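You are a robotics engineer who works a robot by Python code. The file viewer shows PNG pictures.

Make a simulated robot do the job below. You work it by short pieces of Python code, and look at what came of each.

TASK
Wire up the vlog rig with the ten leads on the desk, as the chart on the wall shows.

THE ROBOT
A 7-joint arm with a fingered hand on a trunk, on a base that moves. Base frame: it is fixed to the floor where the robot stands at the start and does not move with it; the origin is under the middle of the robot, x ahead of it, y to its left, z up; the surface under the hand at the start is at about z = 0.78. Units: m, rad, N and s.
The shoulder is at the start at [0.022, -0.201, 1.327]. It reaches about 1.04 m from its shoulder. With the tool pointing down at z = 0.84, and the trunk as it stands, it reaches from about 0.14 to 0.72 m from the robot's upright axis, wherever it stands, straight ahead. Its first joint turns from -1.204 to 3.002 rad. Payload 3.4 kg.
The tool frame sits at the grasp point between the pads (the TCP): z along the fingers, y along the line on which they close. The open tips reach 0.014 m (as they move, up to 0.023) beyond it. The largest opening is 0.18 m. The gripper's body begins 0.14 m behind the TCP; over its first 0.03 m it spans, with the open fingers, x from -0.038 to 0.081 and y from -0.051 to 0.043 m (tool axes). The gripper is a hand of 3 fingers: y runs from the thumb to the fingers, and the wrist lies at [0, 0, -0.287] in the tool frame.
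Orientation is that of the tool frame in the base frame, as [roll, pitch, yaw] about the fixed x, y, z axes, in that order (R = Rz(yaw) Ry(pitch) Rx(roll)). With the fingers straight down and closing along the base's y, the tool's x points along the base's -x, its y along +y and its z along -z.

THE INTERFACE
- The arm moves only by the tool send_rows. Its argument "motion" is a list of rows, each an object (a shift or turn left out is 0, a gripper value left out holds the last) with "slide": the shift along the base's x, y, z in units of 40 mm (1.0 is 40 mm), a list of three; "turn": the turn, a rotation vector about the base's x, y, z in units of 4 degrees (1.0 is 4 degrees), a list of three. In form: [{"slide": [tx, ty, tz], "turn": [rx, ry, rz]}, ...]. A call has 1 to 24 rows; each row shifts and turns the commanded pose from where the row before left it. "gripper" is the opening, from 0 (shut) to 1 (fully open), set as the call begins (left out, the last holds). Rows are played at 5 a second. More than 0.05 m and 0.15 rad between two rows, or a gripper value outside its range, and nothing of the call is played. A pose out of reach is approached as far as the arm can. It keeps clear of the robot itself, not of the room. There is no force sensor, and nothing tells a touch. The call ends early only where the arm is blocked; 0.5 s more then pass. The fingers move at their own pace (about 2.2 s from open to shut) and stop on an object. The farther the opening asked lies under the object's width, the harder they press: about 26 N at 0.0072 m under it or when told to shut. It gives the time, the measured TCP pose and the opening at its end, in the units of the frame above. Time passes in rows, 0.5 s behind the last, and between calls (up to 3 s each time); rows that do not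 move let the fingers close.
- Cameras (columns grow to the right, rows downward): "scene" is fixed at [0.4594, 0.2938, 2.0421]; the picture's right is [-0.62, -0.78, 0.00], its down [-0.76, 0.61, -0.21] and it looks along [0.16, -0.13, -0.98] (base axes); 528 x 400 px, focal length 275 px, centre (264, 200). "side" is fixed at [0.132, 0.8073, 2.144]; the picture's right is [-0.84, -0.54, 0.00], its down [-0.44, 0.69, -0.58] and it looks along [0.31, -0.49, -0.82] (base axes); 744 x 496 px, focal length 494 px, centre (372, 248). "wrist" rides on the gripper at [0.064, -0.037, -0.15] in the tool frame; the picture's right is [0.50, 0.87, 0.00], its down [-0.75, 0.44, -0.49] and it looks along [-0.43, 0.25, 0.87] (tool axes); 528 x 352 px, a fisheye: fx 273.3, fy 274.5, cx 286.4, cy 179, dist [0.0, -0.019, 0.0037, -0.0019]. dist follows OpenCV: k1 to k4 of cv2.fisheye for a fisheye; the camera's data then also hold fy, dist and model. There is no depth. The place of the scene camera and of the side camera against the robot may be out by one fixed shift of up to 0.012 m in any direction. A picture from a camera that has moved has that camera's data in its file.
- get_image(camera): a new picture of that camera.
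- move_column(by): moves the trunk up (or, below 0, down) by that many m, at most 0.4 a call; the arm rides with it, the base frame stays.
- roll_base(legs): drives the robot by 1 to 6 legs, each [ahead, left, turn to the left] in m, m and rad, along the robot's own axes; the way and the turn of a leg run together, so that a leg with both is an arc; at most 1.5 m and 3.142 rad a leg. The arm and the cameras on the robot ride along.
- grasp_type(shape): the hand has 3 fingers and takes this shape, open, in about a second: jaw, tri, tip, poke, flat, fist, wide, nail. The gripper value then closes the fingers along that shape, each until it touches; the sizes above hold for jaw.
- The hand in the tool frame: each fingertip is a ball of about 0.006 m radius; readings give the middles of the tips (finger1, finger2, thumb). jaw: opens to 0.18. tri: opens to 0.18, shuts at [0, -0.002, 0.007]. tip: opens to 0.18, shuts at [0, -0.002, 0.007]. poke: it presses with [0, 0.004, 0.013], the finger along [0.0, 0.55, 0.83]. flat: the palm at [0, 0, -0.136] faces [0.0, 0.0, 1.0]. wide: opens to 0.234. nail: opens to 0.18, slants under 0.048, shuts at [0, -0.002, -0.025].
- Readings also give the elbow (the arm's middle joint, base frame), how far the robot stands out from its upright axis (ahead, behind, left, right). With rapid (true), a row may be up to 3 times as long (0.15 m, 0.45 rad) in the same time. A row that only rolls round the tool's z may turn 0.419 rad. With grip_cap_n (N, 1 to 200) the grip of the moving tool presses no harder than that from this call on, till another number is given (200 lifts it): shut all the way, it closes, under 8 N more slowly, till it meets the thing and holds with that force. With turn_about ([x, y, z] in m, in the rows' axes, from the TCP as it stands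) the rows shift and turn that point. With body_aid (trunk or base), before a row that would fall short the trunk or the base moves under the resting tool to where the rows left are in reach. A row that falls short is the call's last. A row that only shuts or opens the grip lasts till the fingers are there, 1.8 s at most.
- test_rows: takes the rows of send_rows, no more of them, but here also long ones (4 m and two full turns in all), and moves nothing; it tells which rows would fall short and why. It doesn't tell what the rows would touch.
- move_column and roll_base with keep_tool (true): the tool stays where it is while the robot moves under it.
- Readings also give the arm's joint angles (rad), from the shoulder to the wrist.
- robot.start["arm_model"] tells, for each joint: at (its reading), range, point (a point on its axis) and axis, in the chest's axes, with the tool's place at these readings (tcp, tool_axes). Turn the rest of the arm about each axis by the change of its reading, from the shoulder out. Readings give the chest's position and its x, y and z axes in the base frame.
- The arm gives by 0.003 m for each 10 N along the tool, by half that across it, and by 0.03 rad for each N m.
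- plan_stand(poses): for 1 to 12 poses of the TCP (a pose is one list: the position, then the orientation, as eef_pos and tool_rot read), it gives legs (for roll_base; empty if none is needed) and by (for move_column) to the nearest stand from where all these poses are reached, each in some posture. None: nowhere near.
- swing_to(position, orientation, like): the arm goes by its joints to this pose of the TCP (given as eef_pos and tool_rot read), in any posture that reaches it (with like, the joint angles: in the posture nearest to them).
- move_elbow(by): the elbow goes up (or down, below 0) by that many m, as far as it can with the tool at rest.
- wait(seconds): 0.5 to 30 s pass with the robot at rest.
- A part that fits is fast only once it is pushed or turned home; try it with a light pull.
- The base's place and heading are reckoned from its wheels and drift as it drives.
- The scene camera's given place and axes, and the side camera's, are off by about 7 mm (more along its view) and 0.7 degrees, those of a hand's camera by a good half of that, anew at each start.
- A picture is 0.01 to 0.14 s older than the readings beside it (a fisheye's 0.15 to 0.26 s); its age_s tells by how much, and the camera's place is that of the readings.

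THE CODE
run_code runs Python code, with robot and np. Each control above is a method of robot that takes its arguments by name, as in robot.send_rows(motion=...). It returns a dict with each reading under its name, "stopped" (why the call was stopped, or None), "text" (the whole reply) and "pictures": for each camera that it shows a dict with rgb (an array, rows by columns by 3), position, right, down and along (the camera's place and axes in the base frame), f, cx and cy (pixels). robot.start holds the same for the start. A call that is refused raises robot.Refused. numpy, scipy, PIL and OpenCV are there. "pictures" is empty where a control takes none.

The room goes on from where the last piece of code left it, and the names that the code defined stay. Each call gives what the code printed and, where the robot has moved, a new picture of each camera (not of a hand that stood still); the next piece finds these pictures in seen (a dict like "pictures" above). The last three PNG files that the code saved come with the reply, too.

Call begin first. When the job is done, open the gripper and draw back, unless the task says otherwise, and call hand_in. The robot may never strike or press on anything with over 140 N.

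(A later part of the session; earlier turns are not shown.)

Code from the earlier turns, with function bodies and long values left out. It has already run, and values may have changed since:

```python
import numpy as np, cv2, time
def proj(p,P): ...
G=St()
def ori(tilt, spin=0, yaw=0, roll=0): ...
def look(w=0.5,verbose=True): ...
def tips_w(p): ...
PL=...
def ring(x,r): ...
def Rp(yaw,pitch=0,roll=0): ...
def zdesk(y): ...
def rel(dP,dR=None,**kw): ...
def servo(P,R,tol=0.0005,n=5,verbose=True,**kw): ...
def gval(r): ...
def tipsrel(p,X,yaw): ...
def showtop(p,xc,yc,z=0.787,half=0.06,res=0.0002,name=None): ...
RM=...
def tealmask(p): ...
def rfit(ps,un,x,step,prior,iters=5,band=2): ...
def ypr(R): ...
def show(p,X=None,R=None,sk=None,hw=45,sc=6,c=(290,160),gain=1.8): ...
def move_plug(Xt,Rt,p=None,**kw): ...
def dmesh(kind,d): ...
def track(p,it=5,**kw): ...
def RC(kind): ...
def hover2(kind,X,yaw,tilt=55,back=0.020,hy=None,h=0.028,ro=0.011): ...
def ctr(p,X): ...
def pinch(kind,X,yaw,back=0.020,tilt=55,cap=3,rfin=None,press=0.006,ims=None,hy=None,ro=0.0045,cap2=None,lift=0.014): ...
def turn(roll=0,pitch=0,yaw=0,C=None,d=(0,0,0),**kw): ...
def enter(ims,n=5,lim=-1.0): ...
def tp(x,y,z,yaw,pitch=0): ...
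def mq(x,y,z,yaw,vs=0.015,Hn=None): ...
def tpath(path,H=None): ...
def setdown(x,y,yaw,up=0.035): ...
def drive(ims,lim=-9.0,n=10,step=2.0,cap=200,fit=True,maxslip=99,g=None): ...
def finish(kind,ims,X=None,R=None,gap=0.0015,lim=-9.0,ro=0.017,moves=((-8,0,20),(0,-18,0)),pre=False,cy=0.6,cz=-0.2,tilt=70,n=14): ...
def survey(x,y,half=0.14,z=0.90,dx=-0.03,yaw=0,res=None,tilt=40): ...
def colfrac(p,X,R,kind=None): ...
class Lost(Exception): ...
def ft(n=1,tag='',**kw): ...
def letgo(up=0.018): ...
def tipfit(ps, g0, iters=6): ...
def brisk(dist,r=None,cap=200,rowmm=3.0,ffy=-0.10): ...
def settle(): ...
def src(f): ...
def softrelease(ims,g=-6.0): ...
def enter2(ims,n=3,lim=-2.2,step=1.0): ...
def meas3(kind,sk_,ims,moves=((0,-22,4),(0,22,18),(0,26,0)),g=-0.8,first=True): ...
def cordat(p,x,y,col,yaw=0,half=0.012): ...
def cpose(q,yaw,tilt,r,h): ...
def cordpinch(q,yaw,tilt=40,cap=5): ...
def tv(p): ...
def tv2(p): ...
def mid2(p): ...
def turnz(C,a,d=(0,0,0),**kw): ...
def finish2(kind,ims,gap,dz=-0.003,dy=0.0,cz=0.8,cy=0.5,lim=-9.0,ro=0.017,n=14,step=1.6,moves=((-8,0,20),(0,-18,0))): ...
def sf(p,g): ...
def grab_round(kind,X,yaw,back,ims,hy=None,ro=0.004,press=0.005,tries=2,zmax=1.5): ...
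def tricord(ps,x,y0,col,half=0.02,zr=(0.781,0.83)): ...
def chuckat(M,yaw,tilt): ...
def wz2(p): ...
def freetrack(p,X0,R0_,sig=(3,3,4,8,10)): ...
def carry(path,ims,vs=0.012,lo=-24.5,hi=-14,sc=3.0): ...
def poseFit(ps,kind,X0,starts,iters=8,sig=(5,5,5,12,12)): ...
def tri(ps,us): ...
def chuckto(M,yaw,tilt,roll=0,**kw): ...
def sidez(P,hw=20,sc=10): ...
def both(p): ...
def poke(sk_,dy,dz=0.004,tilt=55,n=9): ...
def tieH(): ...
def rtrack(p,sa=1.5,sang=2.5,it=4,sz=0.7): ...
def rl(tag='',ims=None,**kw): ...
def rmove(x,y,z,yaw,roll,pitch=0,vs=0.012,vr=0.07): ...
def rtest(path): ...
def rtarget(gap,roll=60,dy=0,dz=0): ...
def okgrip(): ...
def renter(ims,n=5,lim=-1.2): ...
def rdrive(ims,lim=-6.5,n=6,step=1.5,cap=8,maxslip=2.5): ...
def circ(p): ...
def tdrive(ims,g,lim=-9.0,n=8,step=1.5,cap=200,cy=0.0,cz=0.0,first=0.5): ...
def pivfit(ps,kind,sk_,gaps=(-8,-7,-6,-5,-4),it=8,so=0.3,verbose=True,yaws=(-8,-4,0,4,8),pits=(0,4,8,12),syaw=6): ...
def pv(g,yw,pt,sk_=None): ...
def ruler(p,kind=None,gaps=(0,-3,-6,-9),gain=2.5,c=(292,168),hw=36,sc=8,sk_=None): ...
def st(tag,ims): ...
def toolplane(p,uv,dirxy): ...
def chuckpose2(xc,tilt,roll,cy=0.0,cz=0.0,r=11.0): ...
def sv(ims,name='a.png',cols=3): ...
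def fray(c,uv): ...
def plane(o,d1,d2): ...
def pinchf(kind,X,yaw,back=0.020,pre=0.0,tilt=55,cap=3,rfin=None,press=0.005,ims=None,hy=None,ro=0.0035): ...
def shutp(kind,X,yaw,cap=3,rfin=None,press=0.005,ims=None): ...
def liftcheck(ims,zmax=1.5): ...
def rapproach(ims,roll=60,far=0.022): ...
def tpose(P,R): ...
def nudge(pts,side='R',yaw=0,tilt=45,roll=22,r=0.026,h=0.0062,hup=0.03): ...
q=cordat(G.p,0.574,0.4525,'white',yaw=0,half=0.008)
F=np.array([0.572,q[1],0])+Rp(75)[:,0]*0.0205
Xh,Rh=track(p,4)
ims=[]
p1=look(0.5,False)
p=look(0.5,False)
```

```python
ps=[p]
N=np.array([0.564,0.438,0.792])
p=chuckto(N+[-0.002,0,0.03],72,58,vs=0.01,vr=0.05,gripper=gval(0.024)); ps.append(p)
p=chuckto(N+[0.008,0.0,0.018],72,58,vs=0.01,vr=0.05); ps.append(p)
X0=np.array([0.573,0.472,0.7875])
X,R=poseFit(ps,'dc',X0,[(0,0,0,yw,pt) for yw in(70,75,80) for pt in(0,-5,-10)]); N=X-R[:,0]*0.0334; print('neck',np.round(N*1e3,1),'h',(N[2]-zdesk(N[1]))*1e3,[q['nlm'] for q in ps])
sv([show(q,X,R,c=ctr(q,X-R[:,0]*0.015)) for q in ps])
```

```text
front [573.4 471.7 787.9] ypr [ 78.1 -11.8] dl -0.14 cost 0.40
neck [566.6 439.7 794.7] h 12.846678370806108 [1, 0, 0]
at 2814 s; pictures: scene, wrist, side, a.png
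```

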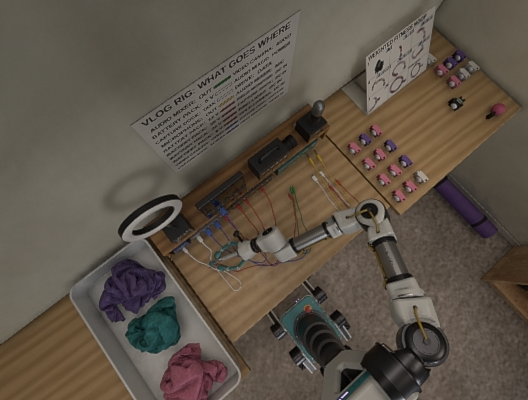

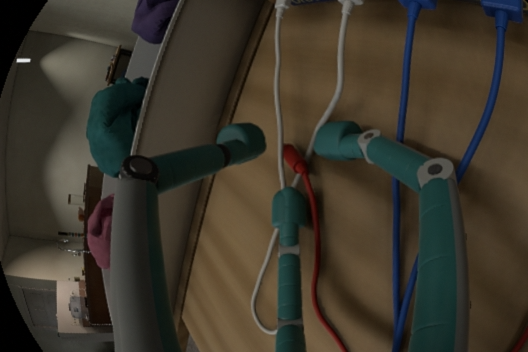

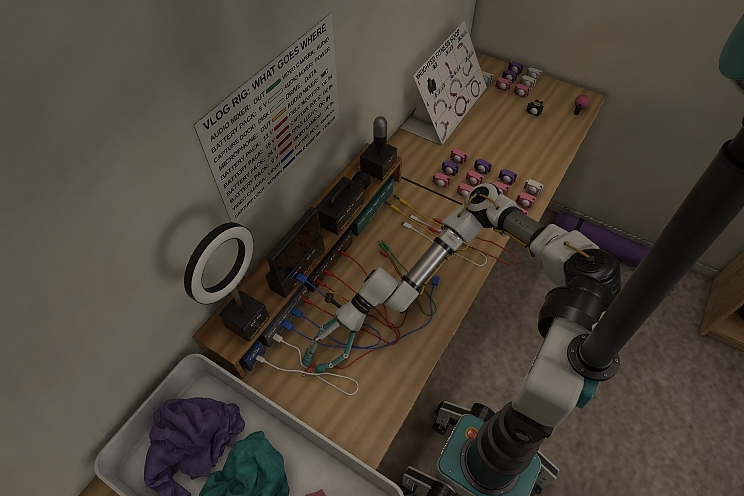

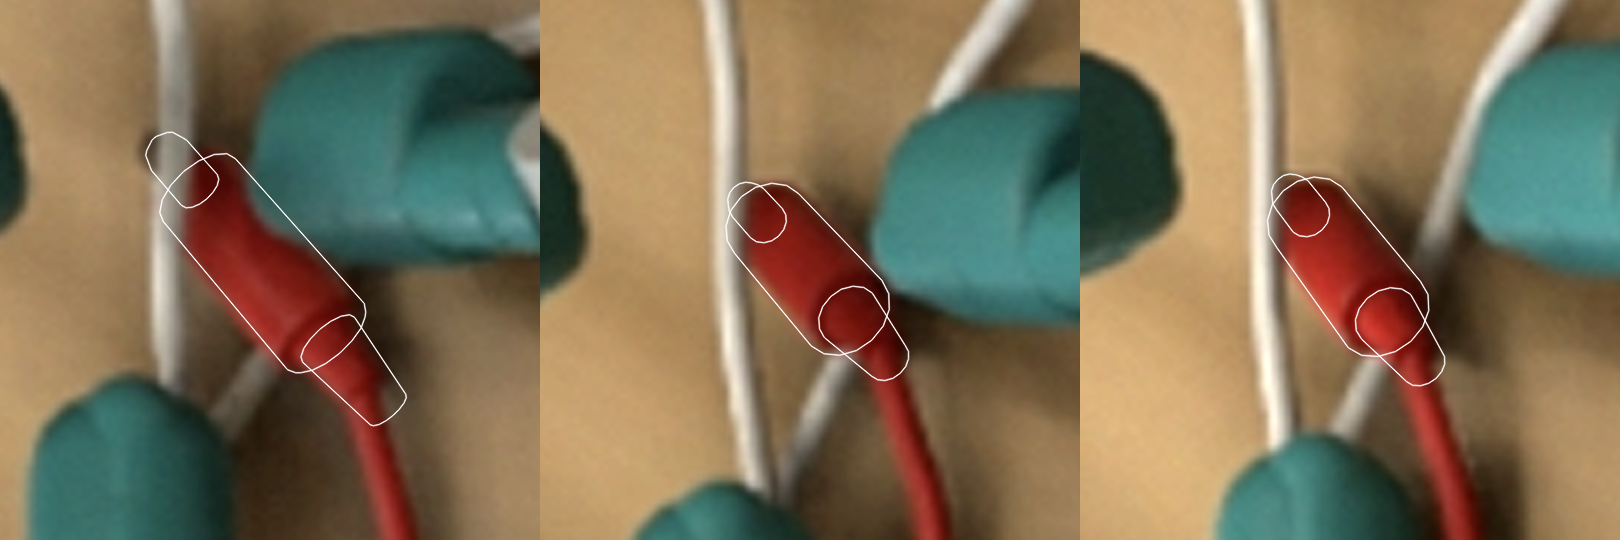

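```python
def servoM(M,yw,tilt,roll=0,tol=0.0006,n=3,**kw):
    Rc=ori(tilt,90,yw,roll); P=np.array(M)-Rc@np.array([0,0,0.007]); p=G.p
    rel(P-p['Pt'],Rc@p['Rt'].T,**kw); return servo(P,Rc,tol,n,False)
def neckfit(p,X,R,it=6):
    # plug with its front on the desk: x, y, yaw, pitch free, pitch held loosely
    a=ypr(R); x0=np.array([X[0]*1e3,X[1]*1e3,a[0],a[1],0.05,X[2]*1e3])
    un=lambda x:(dmesh(G.kind,x[4]),np.array([x[0],x[1],x[5]])*1e-3,Rp(x[2],x[3]))
    x,sd,c,_=rfit([p],un,x0,np.array([.25,.25,1,1,.2,.25]),lambda x:(x-x0)/[3,3,4,1.5,0.15,0.2],it); G.cost=c
    return un(x)[1:]
ims=[]; d=np.array([0,0,-0.0005]); X=X+d; N=X-R[:,0]*0.033; lf=Rp(77)[:,1]*0.0007
p=servoM(N+lf+[0,0,0.0035],77,60,vs=0.005,gripper=gval(0.018),tol=0.001,n=2); X,R=neckfit(p,X,R); ims.append(show(p,X,R)); print(np.round(X*1e3,1),np.round(ypr(R),1),np.round((tips_w(p)-X)@R*1e3,1).tolist(),np.round((tips_w(p)[:,2]-zdesk(0.44))*1e3,1))
sv(ims)
```

```text
[573.1 472.  787.5] [ 79.2 -10.4  -0. ] [[-36.9, -15.4, -5.1], [-35.1, 17.0, -5.7], [-27.5, -0.4, 20.9]] [ 7.3  6.3 31.1]
at 2818 s; pictures: scene, wrist, side, a.png
```

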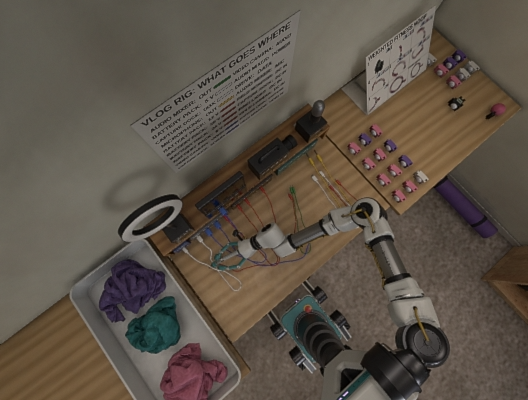

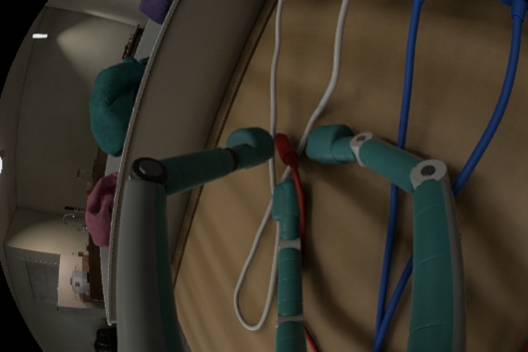

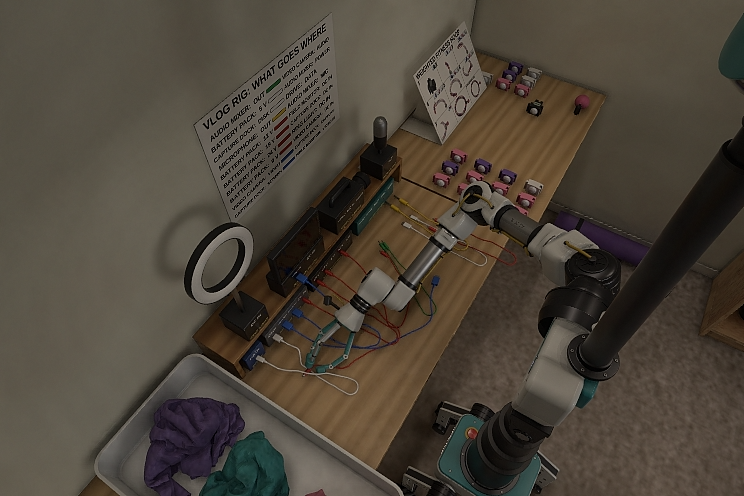

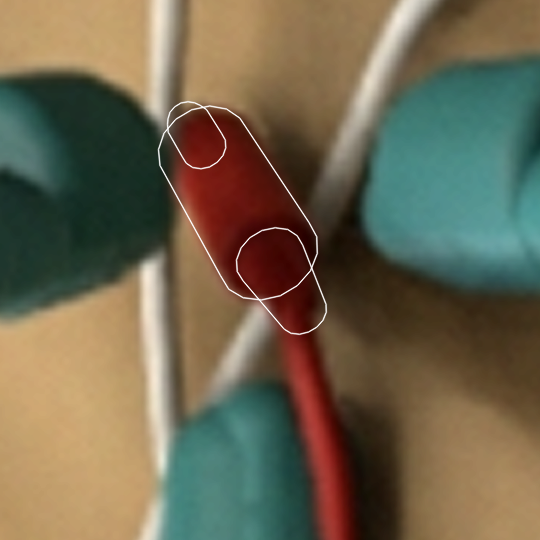

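```python
ims=[]
rel([0,0,-0.0022],gripper=gval(0.0125),grip_cap_n=200,hold=1); p=look(0.5,False); X,R=neckfit(p,X,R); ims.append(show(p,X,R)); t=(tips_w(p)-X)@R*1e3; print(np.round(X*1e3,1),np.round(ypr(R),1),np.round(t,1).tolist(),np.round((tips_w(p)[:,2]-zdesk(0.44))*1e3,1))
c=t.mean(0); d=np.array([np.clip(-33-c[0],-1,1),np.clip(0.7-c[1],-1.2,1.2),np.clip(0.2-c[2],-1.5,1)]); print(d)
rel(R@d*1e-3,gripper=0,grip_cap_n=5,hold=6); p=look(0.5,False); X2,R2=neckfit(p,X,R); ims.append(show(p,X2,R2)); t=(tips_w(p)-X2)@R2*1e3; print(np.round(X2*1e3,1),np.round(ypr(R2),1),np.round(t,1).tolist(),np.round((tips_w(p)[:,2]-zdesk(0.44))*1e3,1),G.r['width'])
def tipsT(p): return np.round((tips_w(p)-p['Pt'])@p['Rt']*1e3,1).tolist()
print(tipsT(p)); ims.append(show(p,gain=3)); sv(ims)
```

```text
[574.3 471.  787.5] [ 79. -12.   0.] [[-33.4, -11.2, -5.1], [-32.8, 11.9, -6.7], [-28.8, 0.5, 11.8]] [ 7.6  6.  23.2]
[-1.      0.2911  0.2065]
[576.1 472.2 787.6] [ 81.  -10.9   0. ] [[-35.8, -5.0, -3.1], [-34.3, 8.8, 0.5], [-33.5, 3.4, 7.4]] [ 9.6 12.9 19.4] 0.0008
[[9.4, 4.2, 8.1], [-4.5, 0.8, 7.5], [0.7, -6.1, 6.4]]
at 2822 s; pictures: scene, wrist, side, a.png
```

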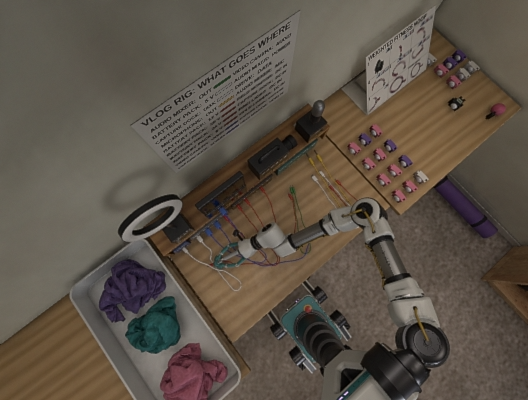

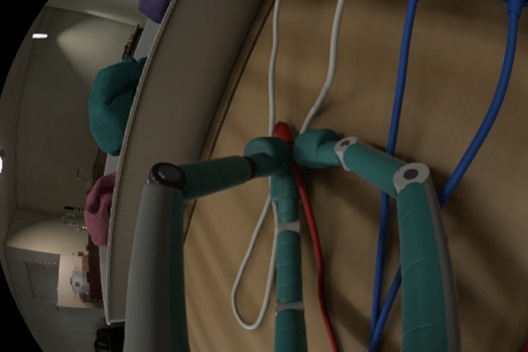

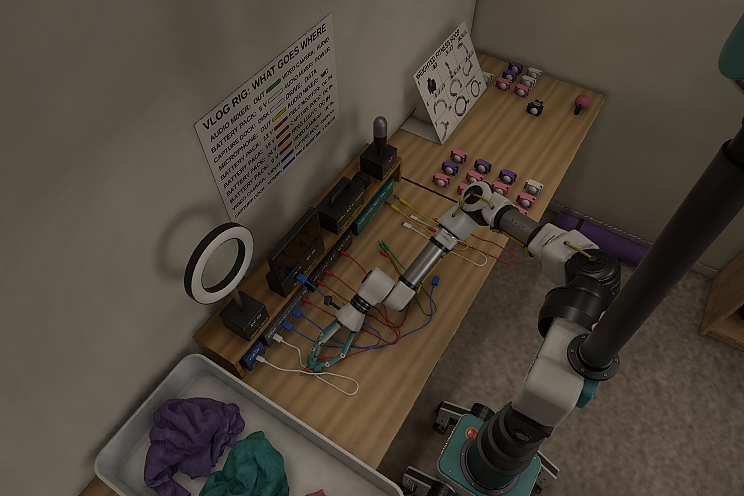

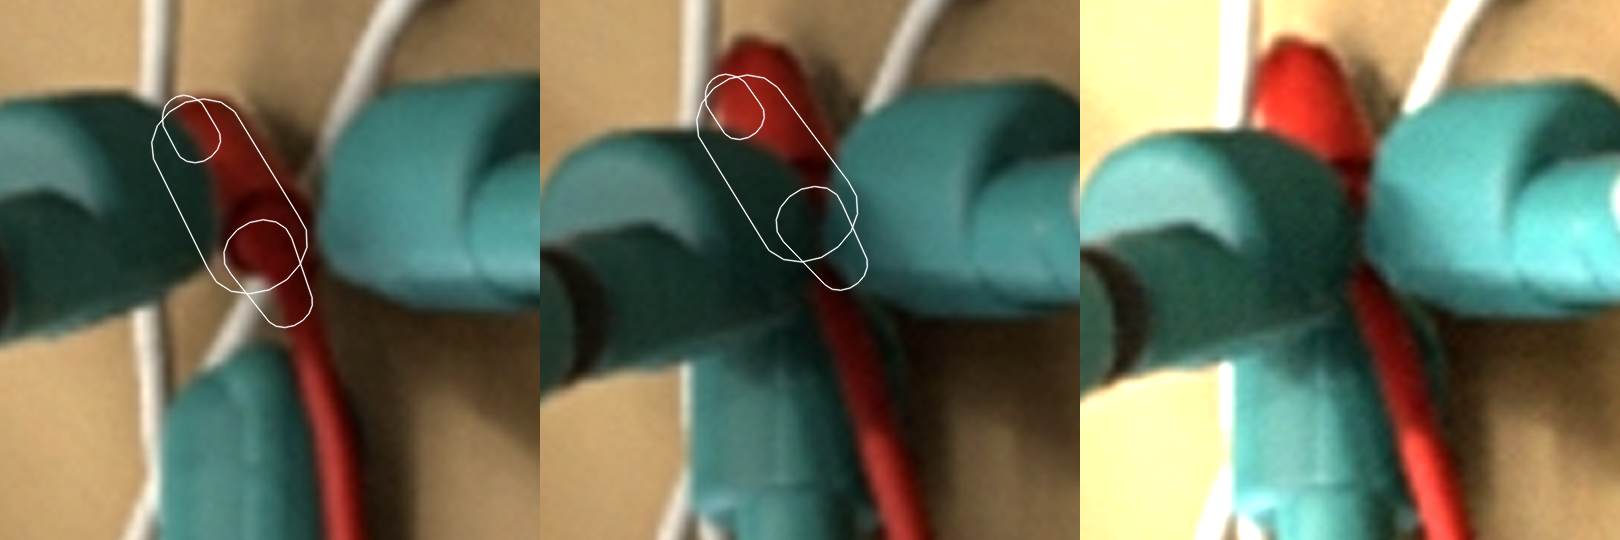

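```python
def redmask(p):
    c=p['rgb'].astype(float); r,g,b=c[...,0],c[...,1],c[...,2]
    return r,g,b
def silcost(p,kind,X,R,W):
    # W: per-pixel weight (+ plug colour, - other, 0 fingers); score = sum of W inside the outline
    m=RM[kind]; sc=3; (u0,v0),Wc=W; M=np.zeros((Wc.shape[0]*sc,Wc.shape[1]*sc),np.uint8)
    for parts in (np.r_[ring(0,m['wb']/2),ring(-m['Lb'],m['wb']/2)],np.r_[ring(-m['Lb'],m['r0']),ring(-m['Lb']-m['Lr']*0.85,m['r1'])]):
        u=(proj(p,X+parts*1e-3@R.T)-[u0,v0]+0.5)*sc-0.5; h=cv2.convexHull(np.round(u*16).astype(np.int32)); cv2.fillConvexPoly(M,h,1,cv2.LINE_8,4)
    return -float((cv2.resize(M.astype(np.float32),Wc.shape[::-1],interpolation=cv2.INTER_AREA)*Wc).sum())
def colW(p,kind,c,hw=40):
    u0,v0=int(c[0])-hw,int(c[1])-hw; u0=max(u0,0); v0=max(v0,0); I=p['rgb'][v0:v0+2*hw,u0:u0+2*hw].astype(np.float32); r,g,b=I[...,0],I[...,1],I[...,2]; col=PL[kind]['col']
    if col=='red': m=np.clip(((r-g)/(r+g+10)-0.22)/0.26,0,1)
    elif col=='green': m=np.clip(((g-np.maximum(r,b))/(g+np.maximum(r,b)+10)-0.08)/0.16,0,1)
    else: m=np.clip(((np.minimum(r*0.85,g)-b)/(g+b+10)-0.30)/0.22,0,1)
    T=cv2.dilate((tealmask(p)>0).astype(np.uint8),np.ones((3,3),np.uint8))[v0:v0+2*hw,u0:u0+2*hw]>0
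    W=2*m-1; W[T&(m<0.5)]=0
    return (u0,v0),W.astype(np.float32)
from scipy.optimize import minimize
def silfit(ps,kind,un,x0,sig,rng,wp=2.0,ns=6,seed=0):
    x0=np.array(x0,float); sig=np.array(sig,float); X,R=un(x0); Ws=[colW(p,kind,proj(p,X-R[:,0]*0.015).ravel()) for p in ps]
    def f(x):
        X,R=un(x); return sum(silcost(p,kind,X,R,W) for p,W in zip(ps,Ws))+wp*(((x-x0)/sig)**2).sum()
    rs=np.random.RandomState(seed); cand=[x0]+[x0+rs.uniform(-1,1,len(x0))*rng for _ in range(250)]; cs=[f(c) for c in cand]; best=None
    for i in np.argsort(cs)[:3]:
        r=minimize(f,cand[i],method='Nelder-Mead',options=dict(initial_simplex=np.r_[[cand[i]],cand[i]+np.diag(np.array(rng)*0.35+0.05)],xatol=0.03,fatol=0.05,maxfev=350))
        if best is None or r.fun<best.fun: best=r
    return best.x,best.fun
def deskfit(ps,X,R,sp=2.0,kind=None):
    kind=kind or G.kind; a=ypr(R); z=X[2]; e=Rp(a[0])
    un=lambda x:(np.r_[(X+e@np.array([x[0],x[1],0])*1e-3)[:2],z],Rp(a[0]+x[2],a[1]+x[3]))
    x,c=silfit(ps,kind,un,np.zeros(4),[8,6,10,sp],[8,5,10,2]); G.cost=c; return un(x)
import time; t0=time.time(); X3,R3=deskfit([p],X2,R2); print(time.time()-t0,np.round(X3*1e3,1),np.round(ypr(R3),1),G.cost,np.round((tips_w(p)-X3)@R3*1e3,1).tolist())
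W=colW(p,'dc',(290,160),45)[1]; sv([show(p,X3,R3),cv2.resize(np.uint8(np.dstack([W*127+128]*3)),(540,540),interpolation=cv2.INTER_NEAREST),showtop(p,0.57,0.45,z=0.784,half=0.04,res=0.00015)])
```

```text
0.13056397438049316 [580.7 472.1 787.6] [67.6 -9.3 -0. ] -195.8414901583843 [[-35.4, -8.9, -1.9], [-37.1, 5.0, 1.1], [-34.9, 0.3, 8.1]]
at 2822 s; pictures: a.png
```

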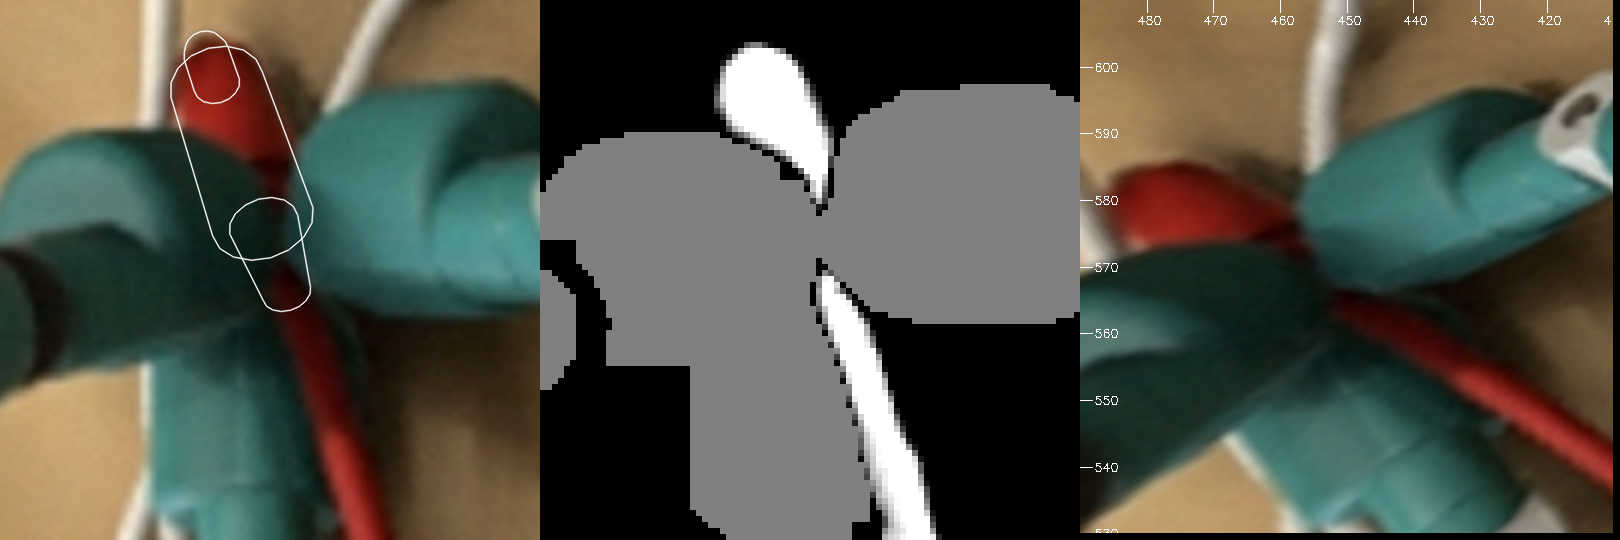

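```python
ims=[]
rel([0,0,0.004],vs=0.003); look(0.5,False)
p=G.p; C=tips_w(p).mean(0); turn(yaw=-9,C=C,d=(-3.5,-6,0),vs=0.003,vr=0.04); p=look(0.5,False); ims.append(show(p))
rel([0,0,-0.0035],vs=0.002); p=look(0.5,False); ims.append(show(p)); print(np.round(tips_w(p)*1e3,1))
rel([0,0,0.001],gripper=gval(0.017),grip_cap_n=200,hold=1); p=look(0.5,False); ims.append(show(p)); ps=[p]
C=tips_w(p).mean(0); p=chuckto(C+[0.004,0.004,0.03],68,40,vs=0.008,vr=0.05,gripper=gval(0.026)); ps.append(p); ims.append(show(p)); ims.append(showtop(p,0.565,0.45,z=0.784,half=0.04,res=0.00015)); sv(ims)
```

```text
[[572.3 429.2 791.7]
 [559.8 435.5 794.9]
 [565.6 435.8 801.5]]
at 2830 s; pictures: scene, wrist, side, a.png
```

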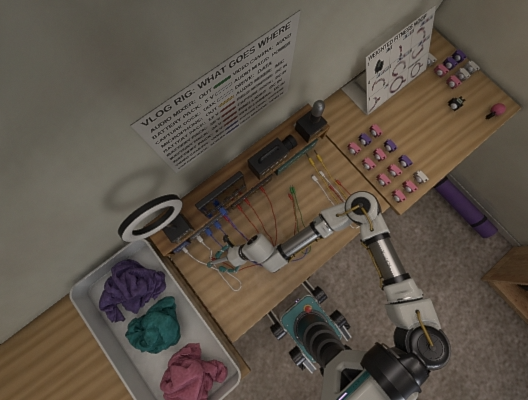

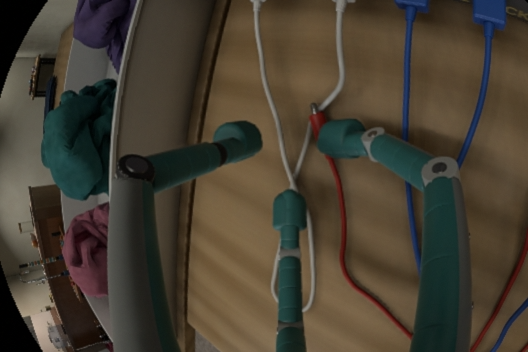

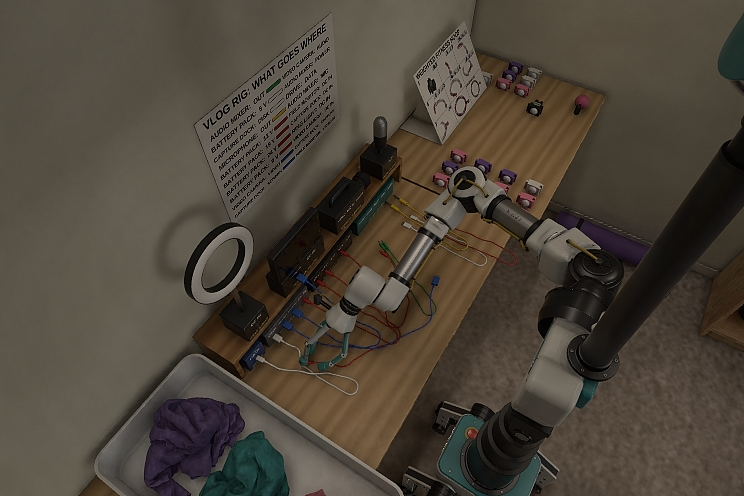

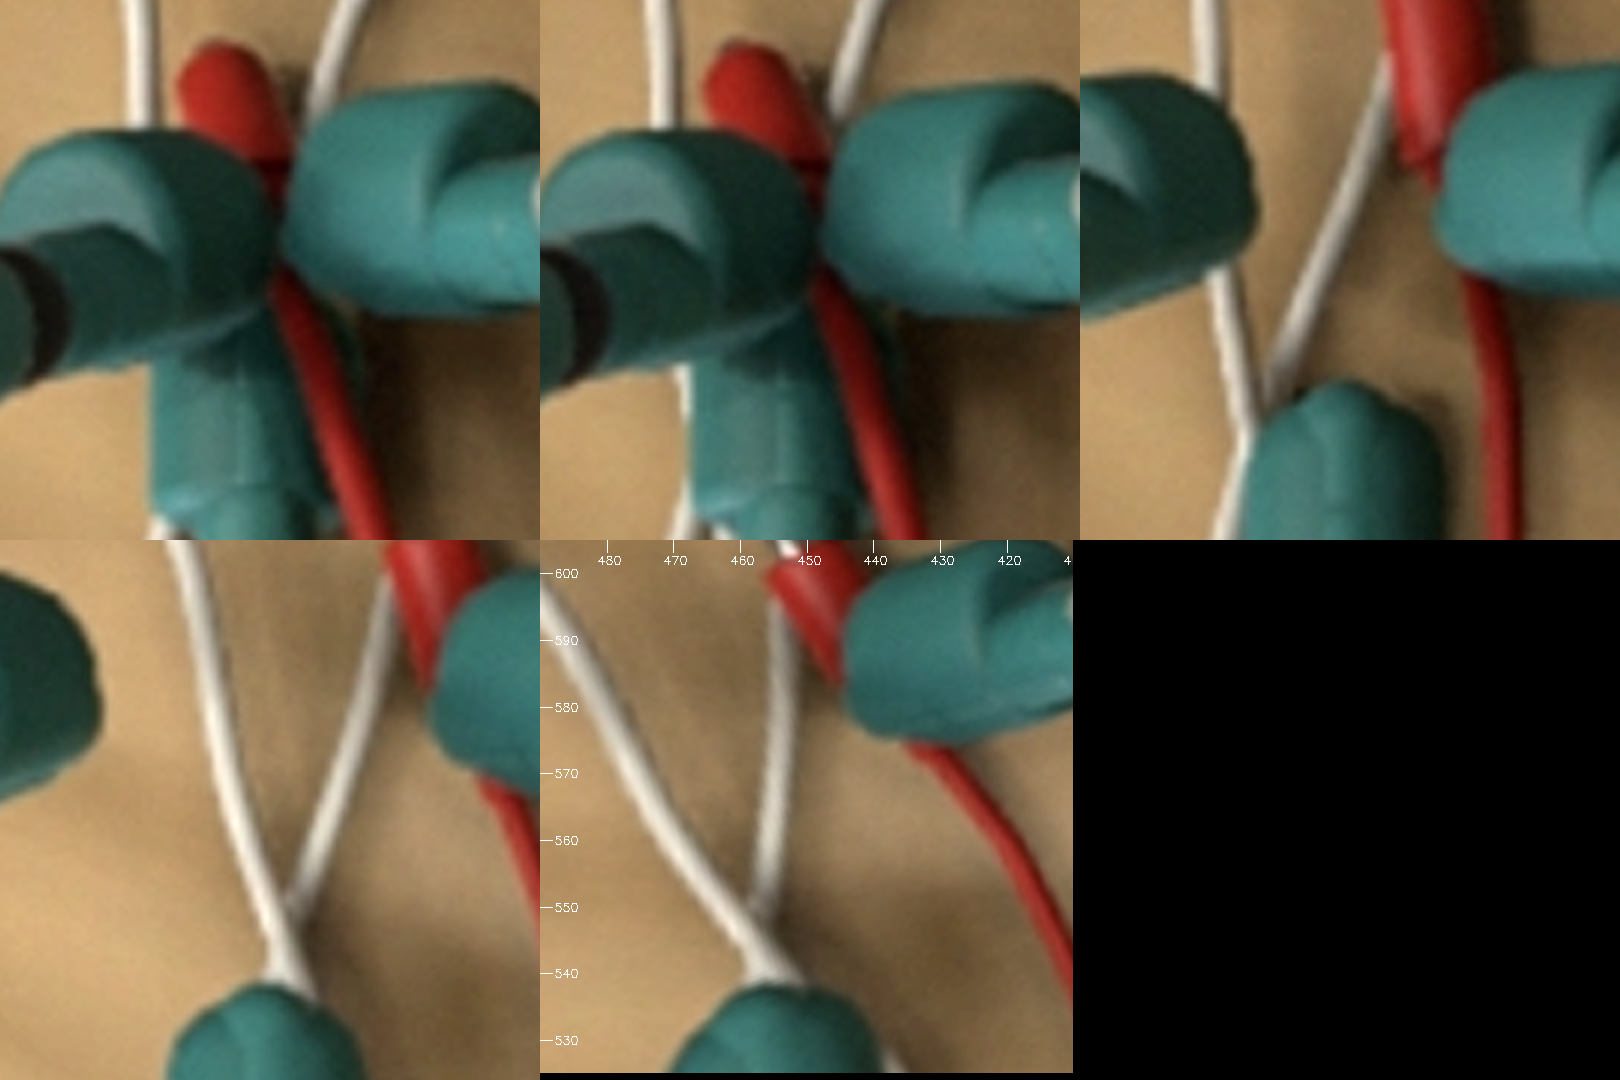

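```python
X,yaw=hover2('dc',np.array([0.602,0.449,0.787]),35,tilt=38,back=0.021,h=0.03); p=G.p; ps=[p]
rel(Rp(35)@np.array([0,0.012,-0.004]),vs=0.006); ps.append(look(0.5,False)); p=G.p
X,R=poseFit(ps,'dc',X,[(0,0,z,yw,pt) for yw in(30,35,40) for z,pt in((0,0),(2,5),(4,9))])
sv([show(q,X,R,c=ctr(q,X-R[:,0]*0.015)) for q in ps]+[showtop(p,0.585,0.44,z=0.784,half=0.04,res=0.00015)]); print([q['nlm'] for q in ps])
```

```text
found [600.6 449.2 787.1] 34.4 cost 0.19 nlm 4
front [601.1 448.7 788.5] ypr [31.9  5.1] dl 0.19 cost 0.22
[4, 3]
at 2834 s; pictures: scene, wrist, side, a.png
```

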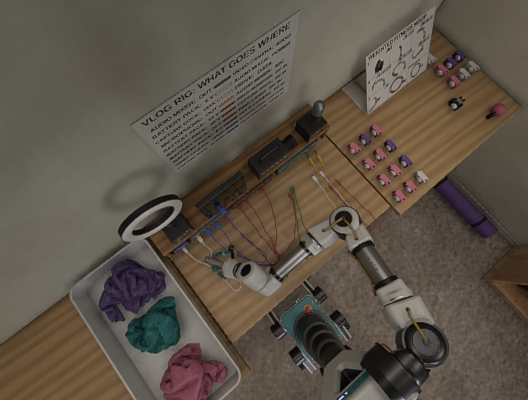

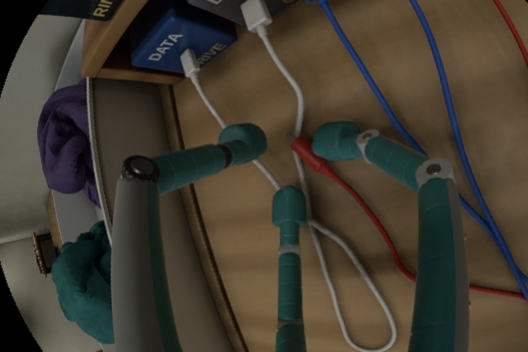

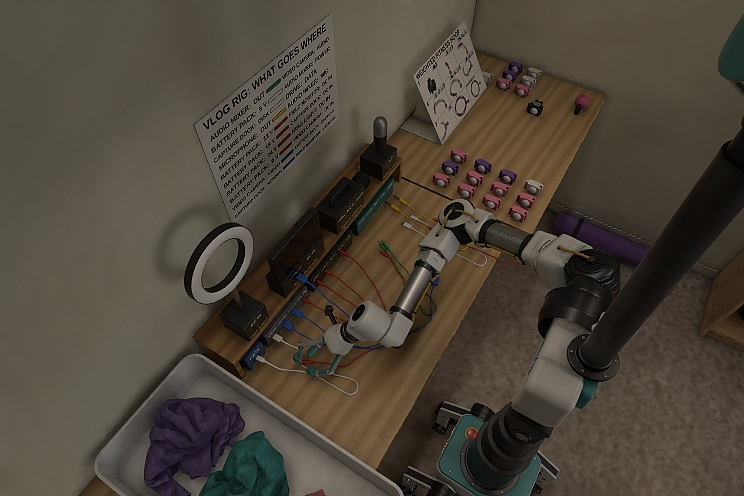

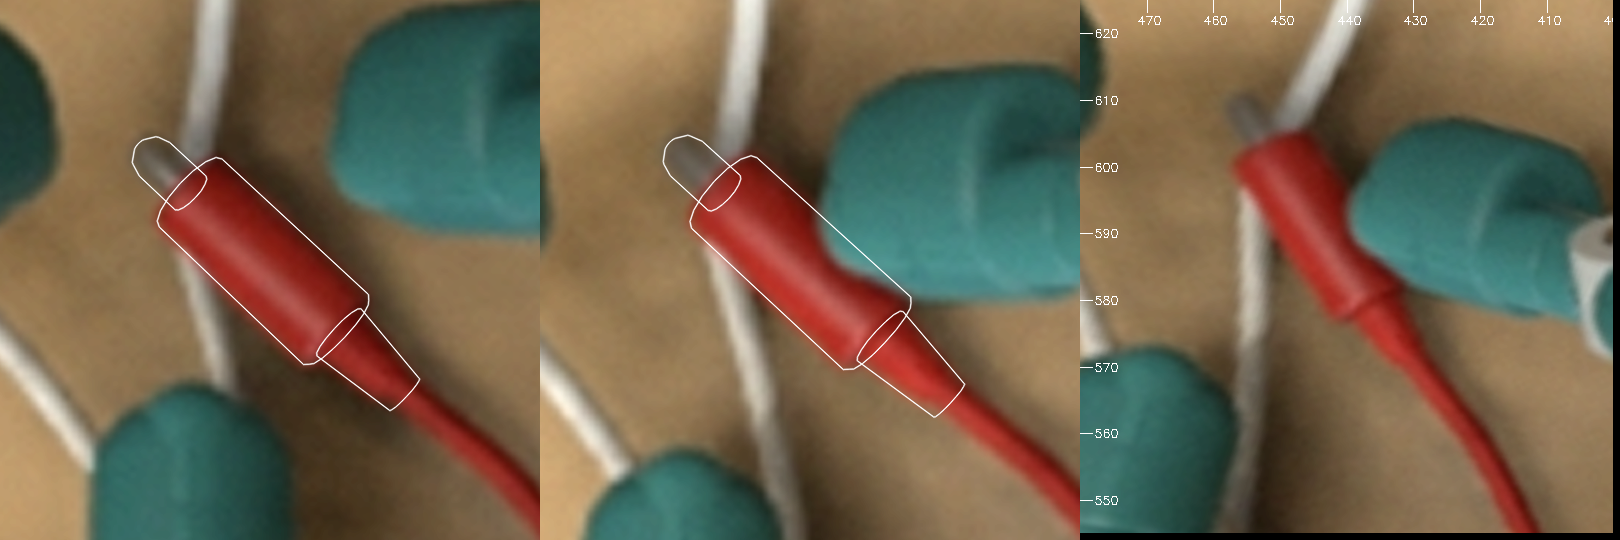

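```python
ims=[]
X0=np.array([X[0],X[1],zdesk(X[1])+0.0053])
Xf,Rf=pinch('dc',X0,33,back=0.0215,tilt=38,cap=3,ims=ims,press=0.005,lift=0,ro=0.0025)
rel([0,0,0.009],vs=0.004); p=look(0.5,False); Xh,Rh=track(p,5); print(np.round(Xh*1e3,1),np.round(ypr(Rh),1)); print(tipsrel(p,Xh,ypr(Rh)[0]),colfrac(p,Xh,Rh)); ims.append(show(p,Xh,Rh)); ims.append(showtop(p,0.57,0.45,z=0.784,half=0.04,res=0.00015)); sv(ims,cols=2)
```

```text
down [[-21.2, -13.1, 3.0], [-21.3, 13.8, 1.5], [-3.9, 0.6, 16.9]]
shut 0.0147 [[-20.0, -11.1, 1.6], [-19.9, 11.3, 0.7], [-8.1, -0.7, 11.0]] [-0.37  0.25 -0.  ] 1.5 lag [ 0.2 -0.9  0.3]
[599.4 446.3 797. ] [30.4  4.4  0. ]
[[-18.5, -10.3, -1.0], [-20.0, 12.0, -1.2], [-6.9, 1.5, 8.5]] 1.0
at 2847 s; pictures: scene, wrist, side, a.png
```

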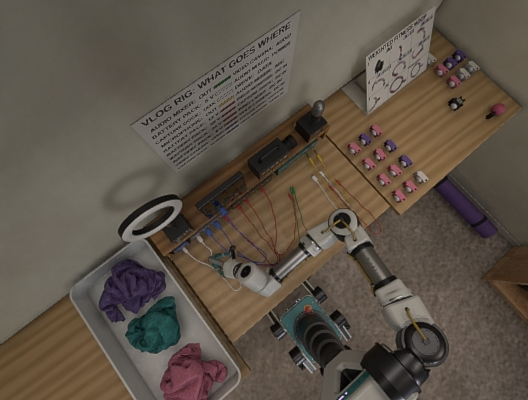

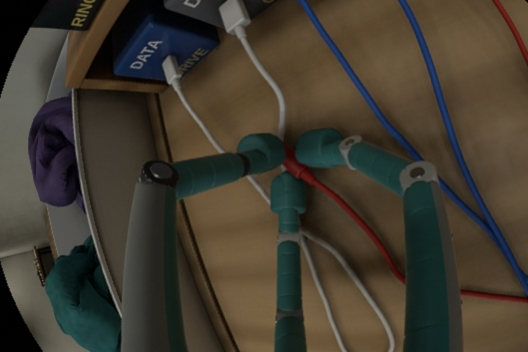

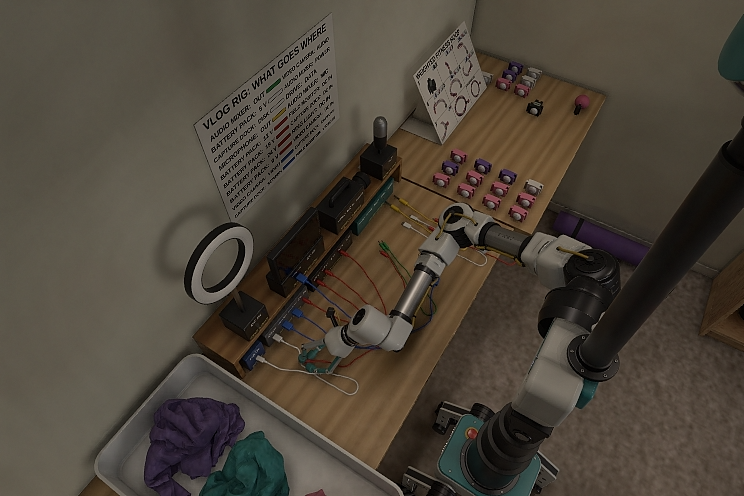

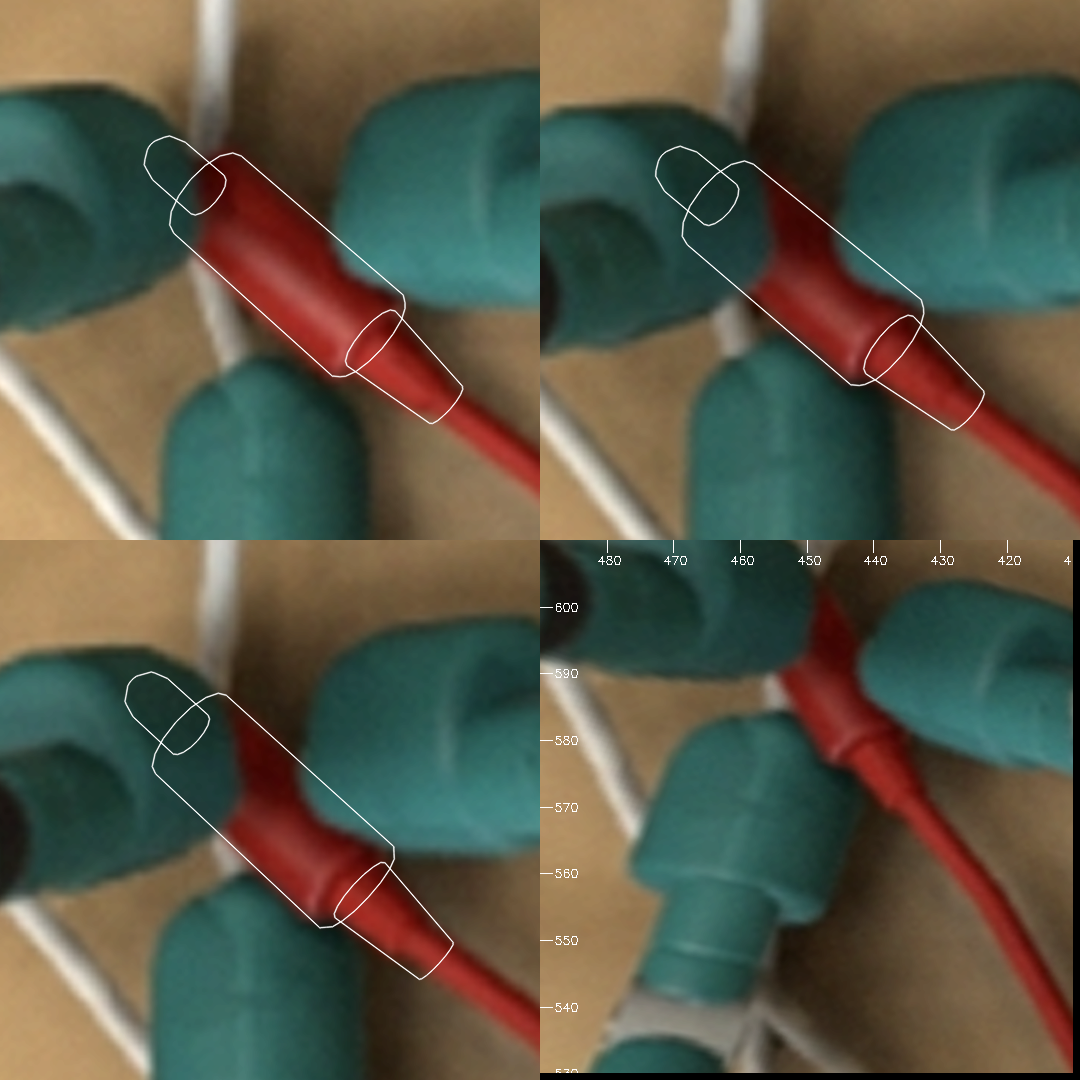

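```python
ims=[]
F=np.array([0.578,0.4548,0])+Rp(68)[:,0]*0.018; F[2]=zdesk(0.47)+0.0135
move_plug(F,Rp(68,-2),vs=0.005,vr=0.05); p=look(0.5,False); Xh,Rh=track(p,4); print(np.round(Xh*1e3,1),np.round(ypr(Rh),1),np.round(F*1e3,1),np.round((tips_w(p)[:,2]-zdesk(0.46))*1e3,1),p['nlm']); ims.append(show(p,Xh,Rh))
ims.append(showtop(p,0.57,0.45,z=0.784,half=0.04,res=0.00015)); sv(ims)
```

```text
[586.5 473.6 796.3] [64.1  4.8  0. ] [584.7 471.5 795.4] [13.1 14.5 20.8] 0
at 2851 s; pictures: scene, wrist, side, a.png
```

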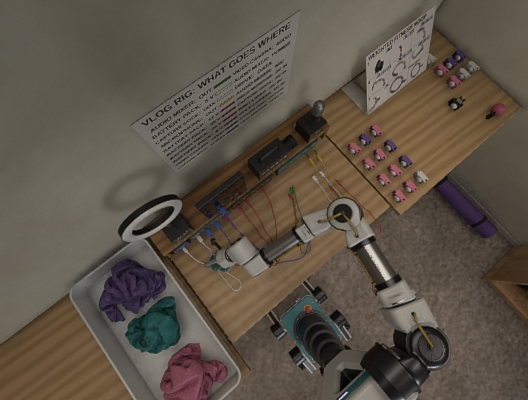

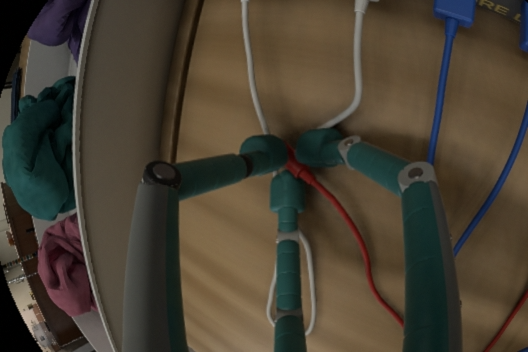

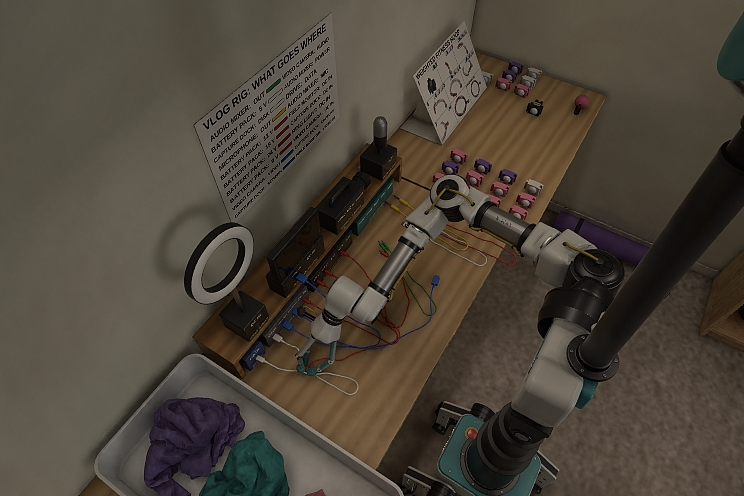

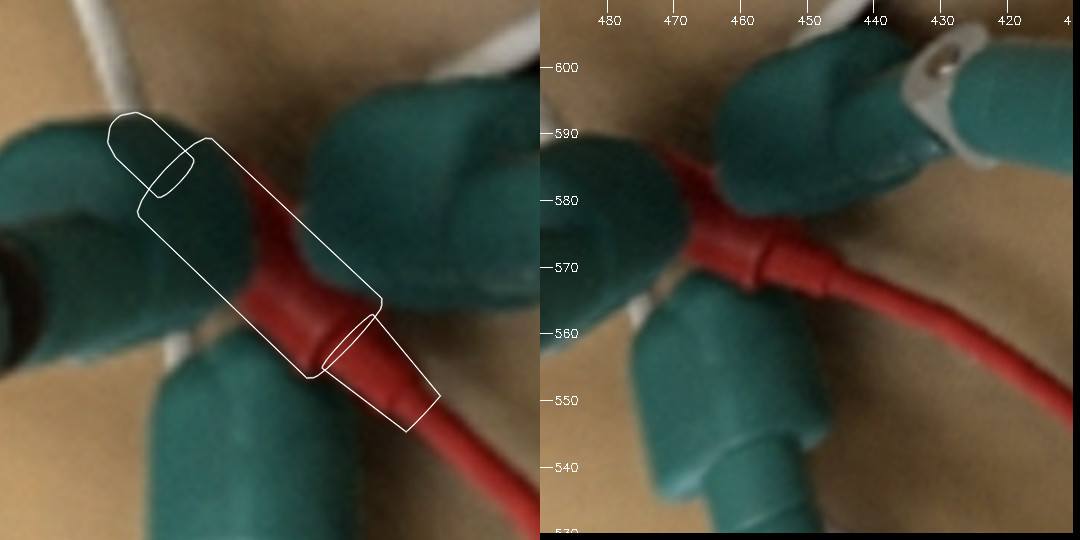

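```python
ims=[]
rel(Rp(66)@np.array([-0.003,0,-0.0035]),vs=0.002); p=look(0.5,False); print(np.round((tips_w(p)[:,2]-zdesk(0.46))*1e3,1)); ims.append(show(p))
rel([0,0,0],gripper=gval(RC('dc')+0.002),hold=2,grip_cap_n=3); p1=look(0.5,False); ims.append(show(p1))
rel([0,0,0.018],vs=0.008,gripper=gval(RC('dc')+0.008),grip_cap_n=200); p=look(0.5,False); ims.append(show(p)); ps=[p]
rel(Rp(66)@np.array([0,-0.012,0.002]),vs=0.008,gripper=gval(0.026)); p=look(0.5,False); ps.append(p)
X0=np.array([0.585,0.472,0.7875])
X,R=poseFit(ps,'dc',X0,[(a,b,0,yw,pt) for a in(-6,-3,0,3,6) for b in(-3,0,3) for yw in(55,62,69,76) for pt in(0,-10)]); N=X-R[:,0]*0.0334; print('neck',np.round(N*1e3,1),'h',(N[2]-zdesk(N[1]))*1e3,[q['nlm'] for q in ps])
ims+=[show(q,X,R,c=ctr(q,X-R[:,0]*0.015)) for q in ps]+[showtop(p,0.57,0.45,z=0.784,half=0.04,res=0.00015)]; sv(ims)
```

```text
[10.3 11.3 18.5]
front [590.5 473.  785. ] ypr [52.3  4.4] dl -0.26 cost 0.35
neck [570.1 446.6 782.4] h 0.5983311950729098 [1, 1]
at 2858 s; pictures: scene, wrist, side, a.png
```

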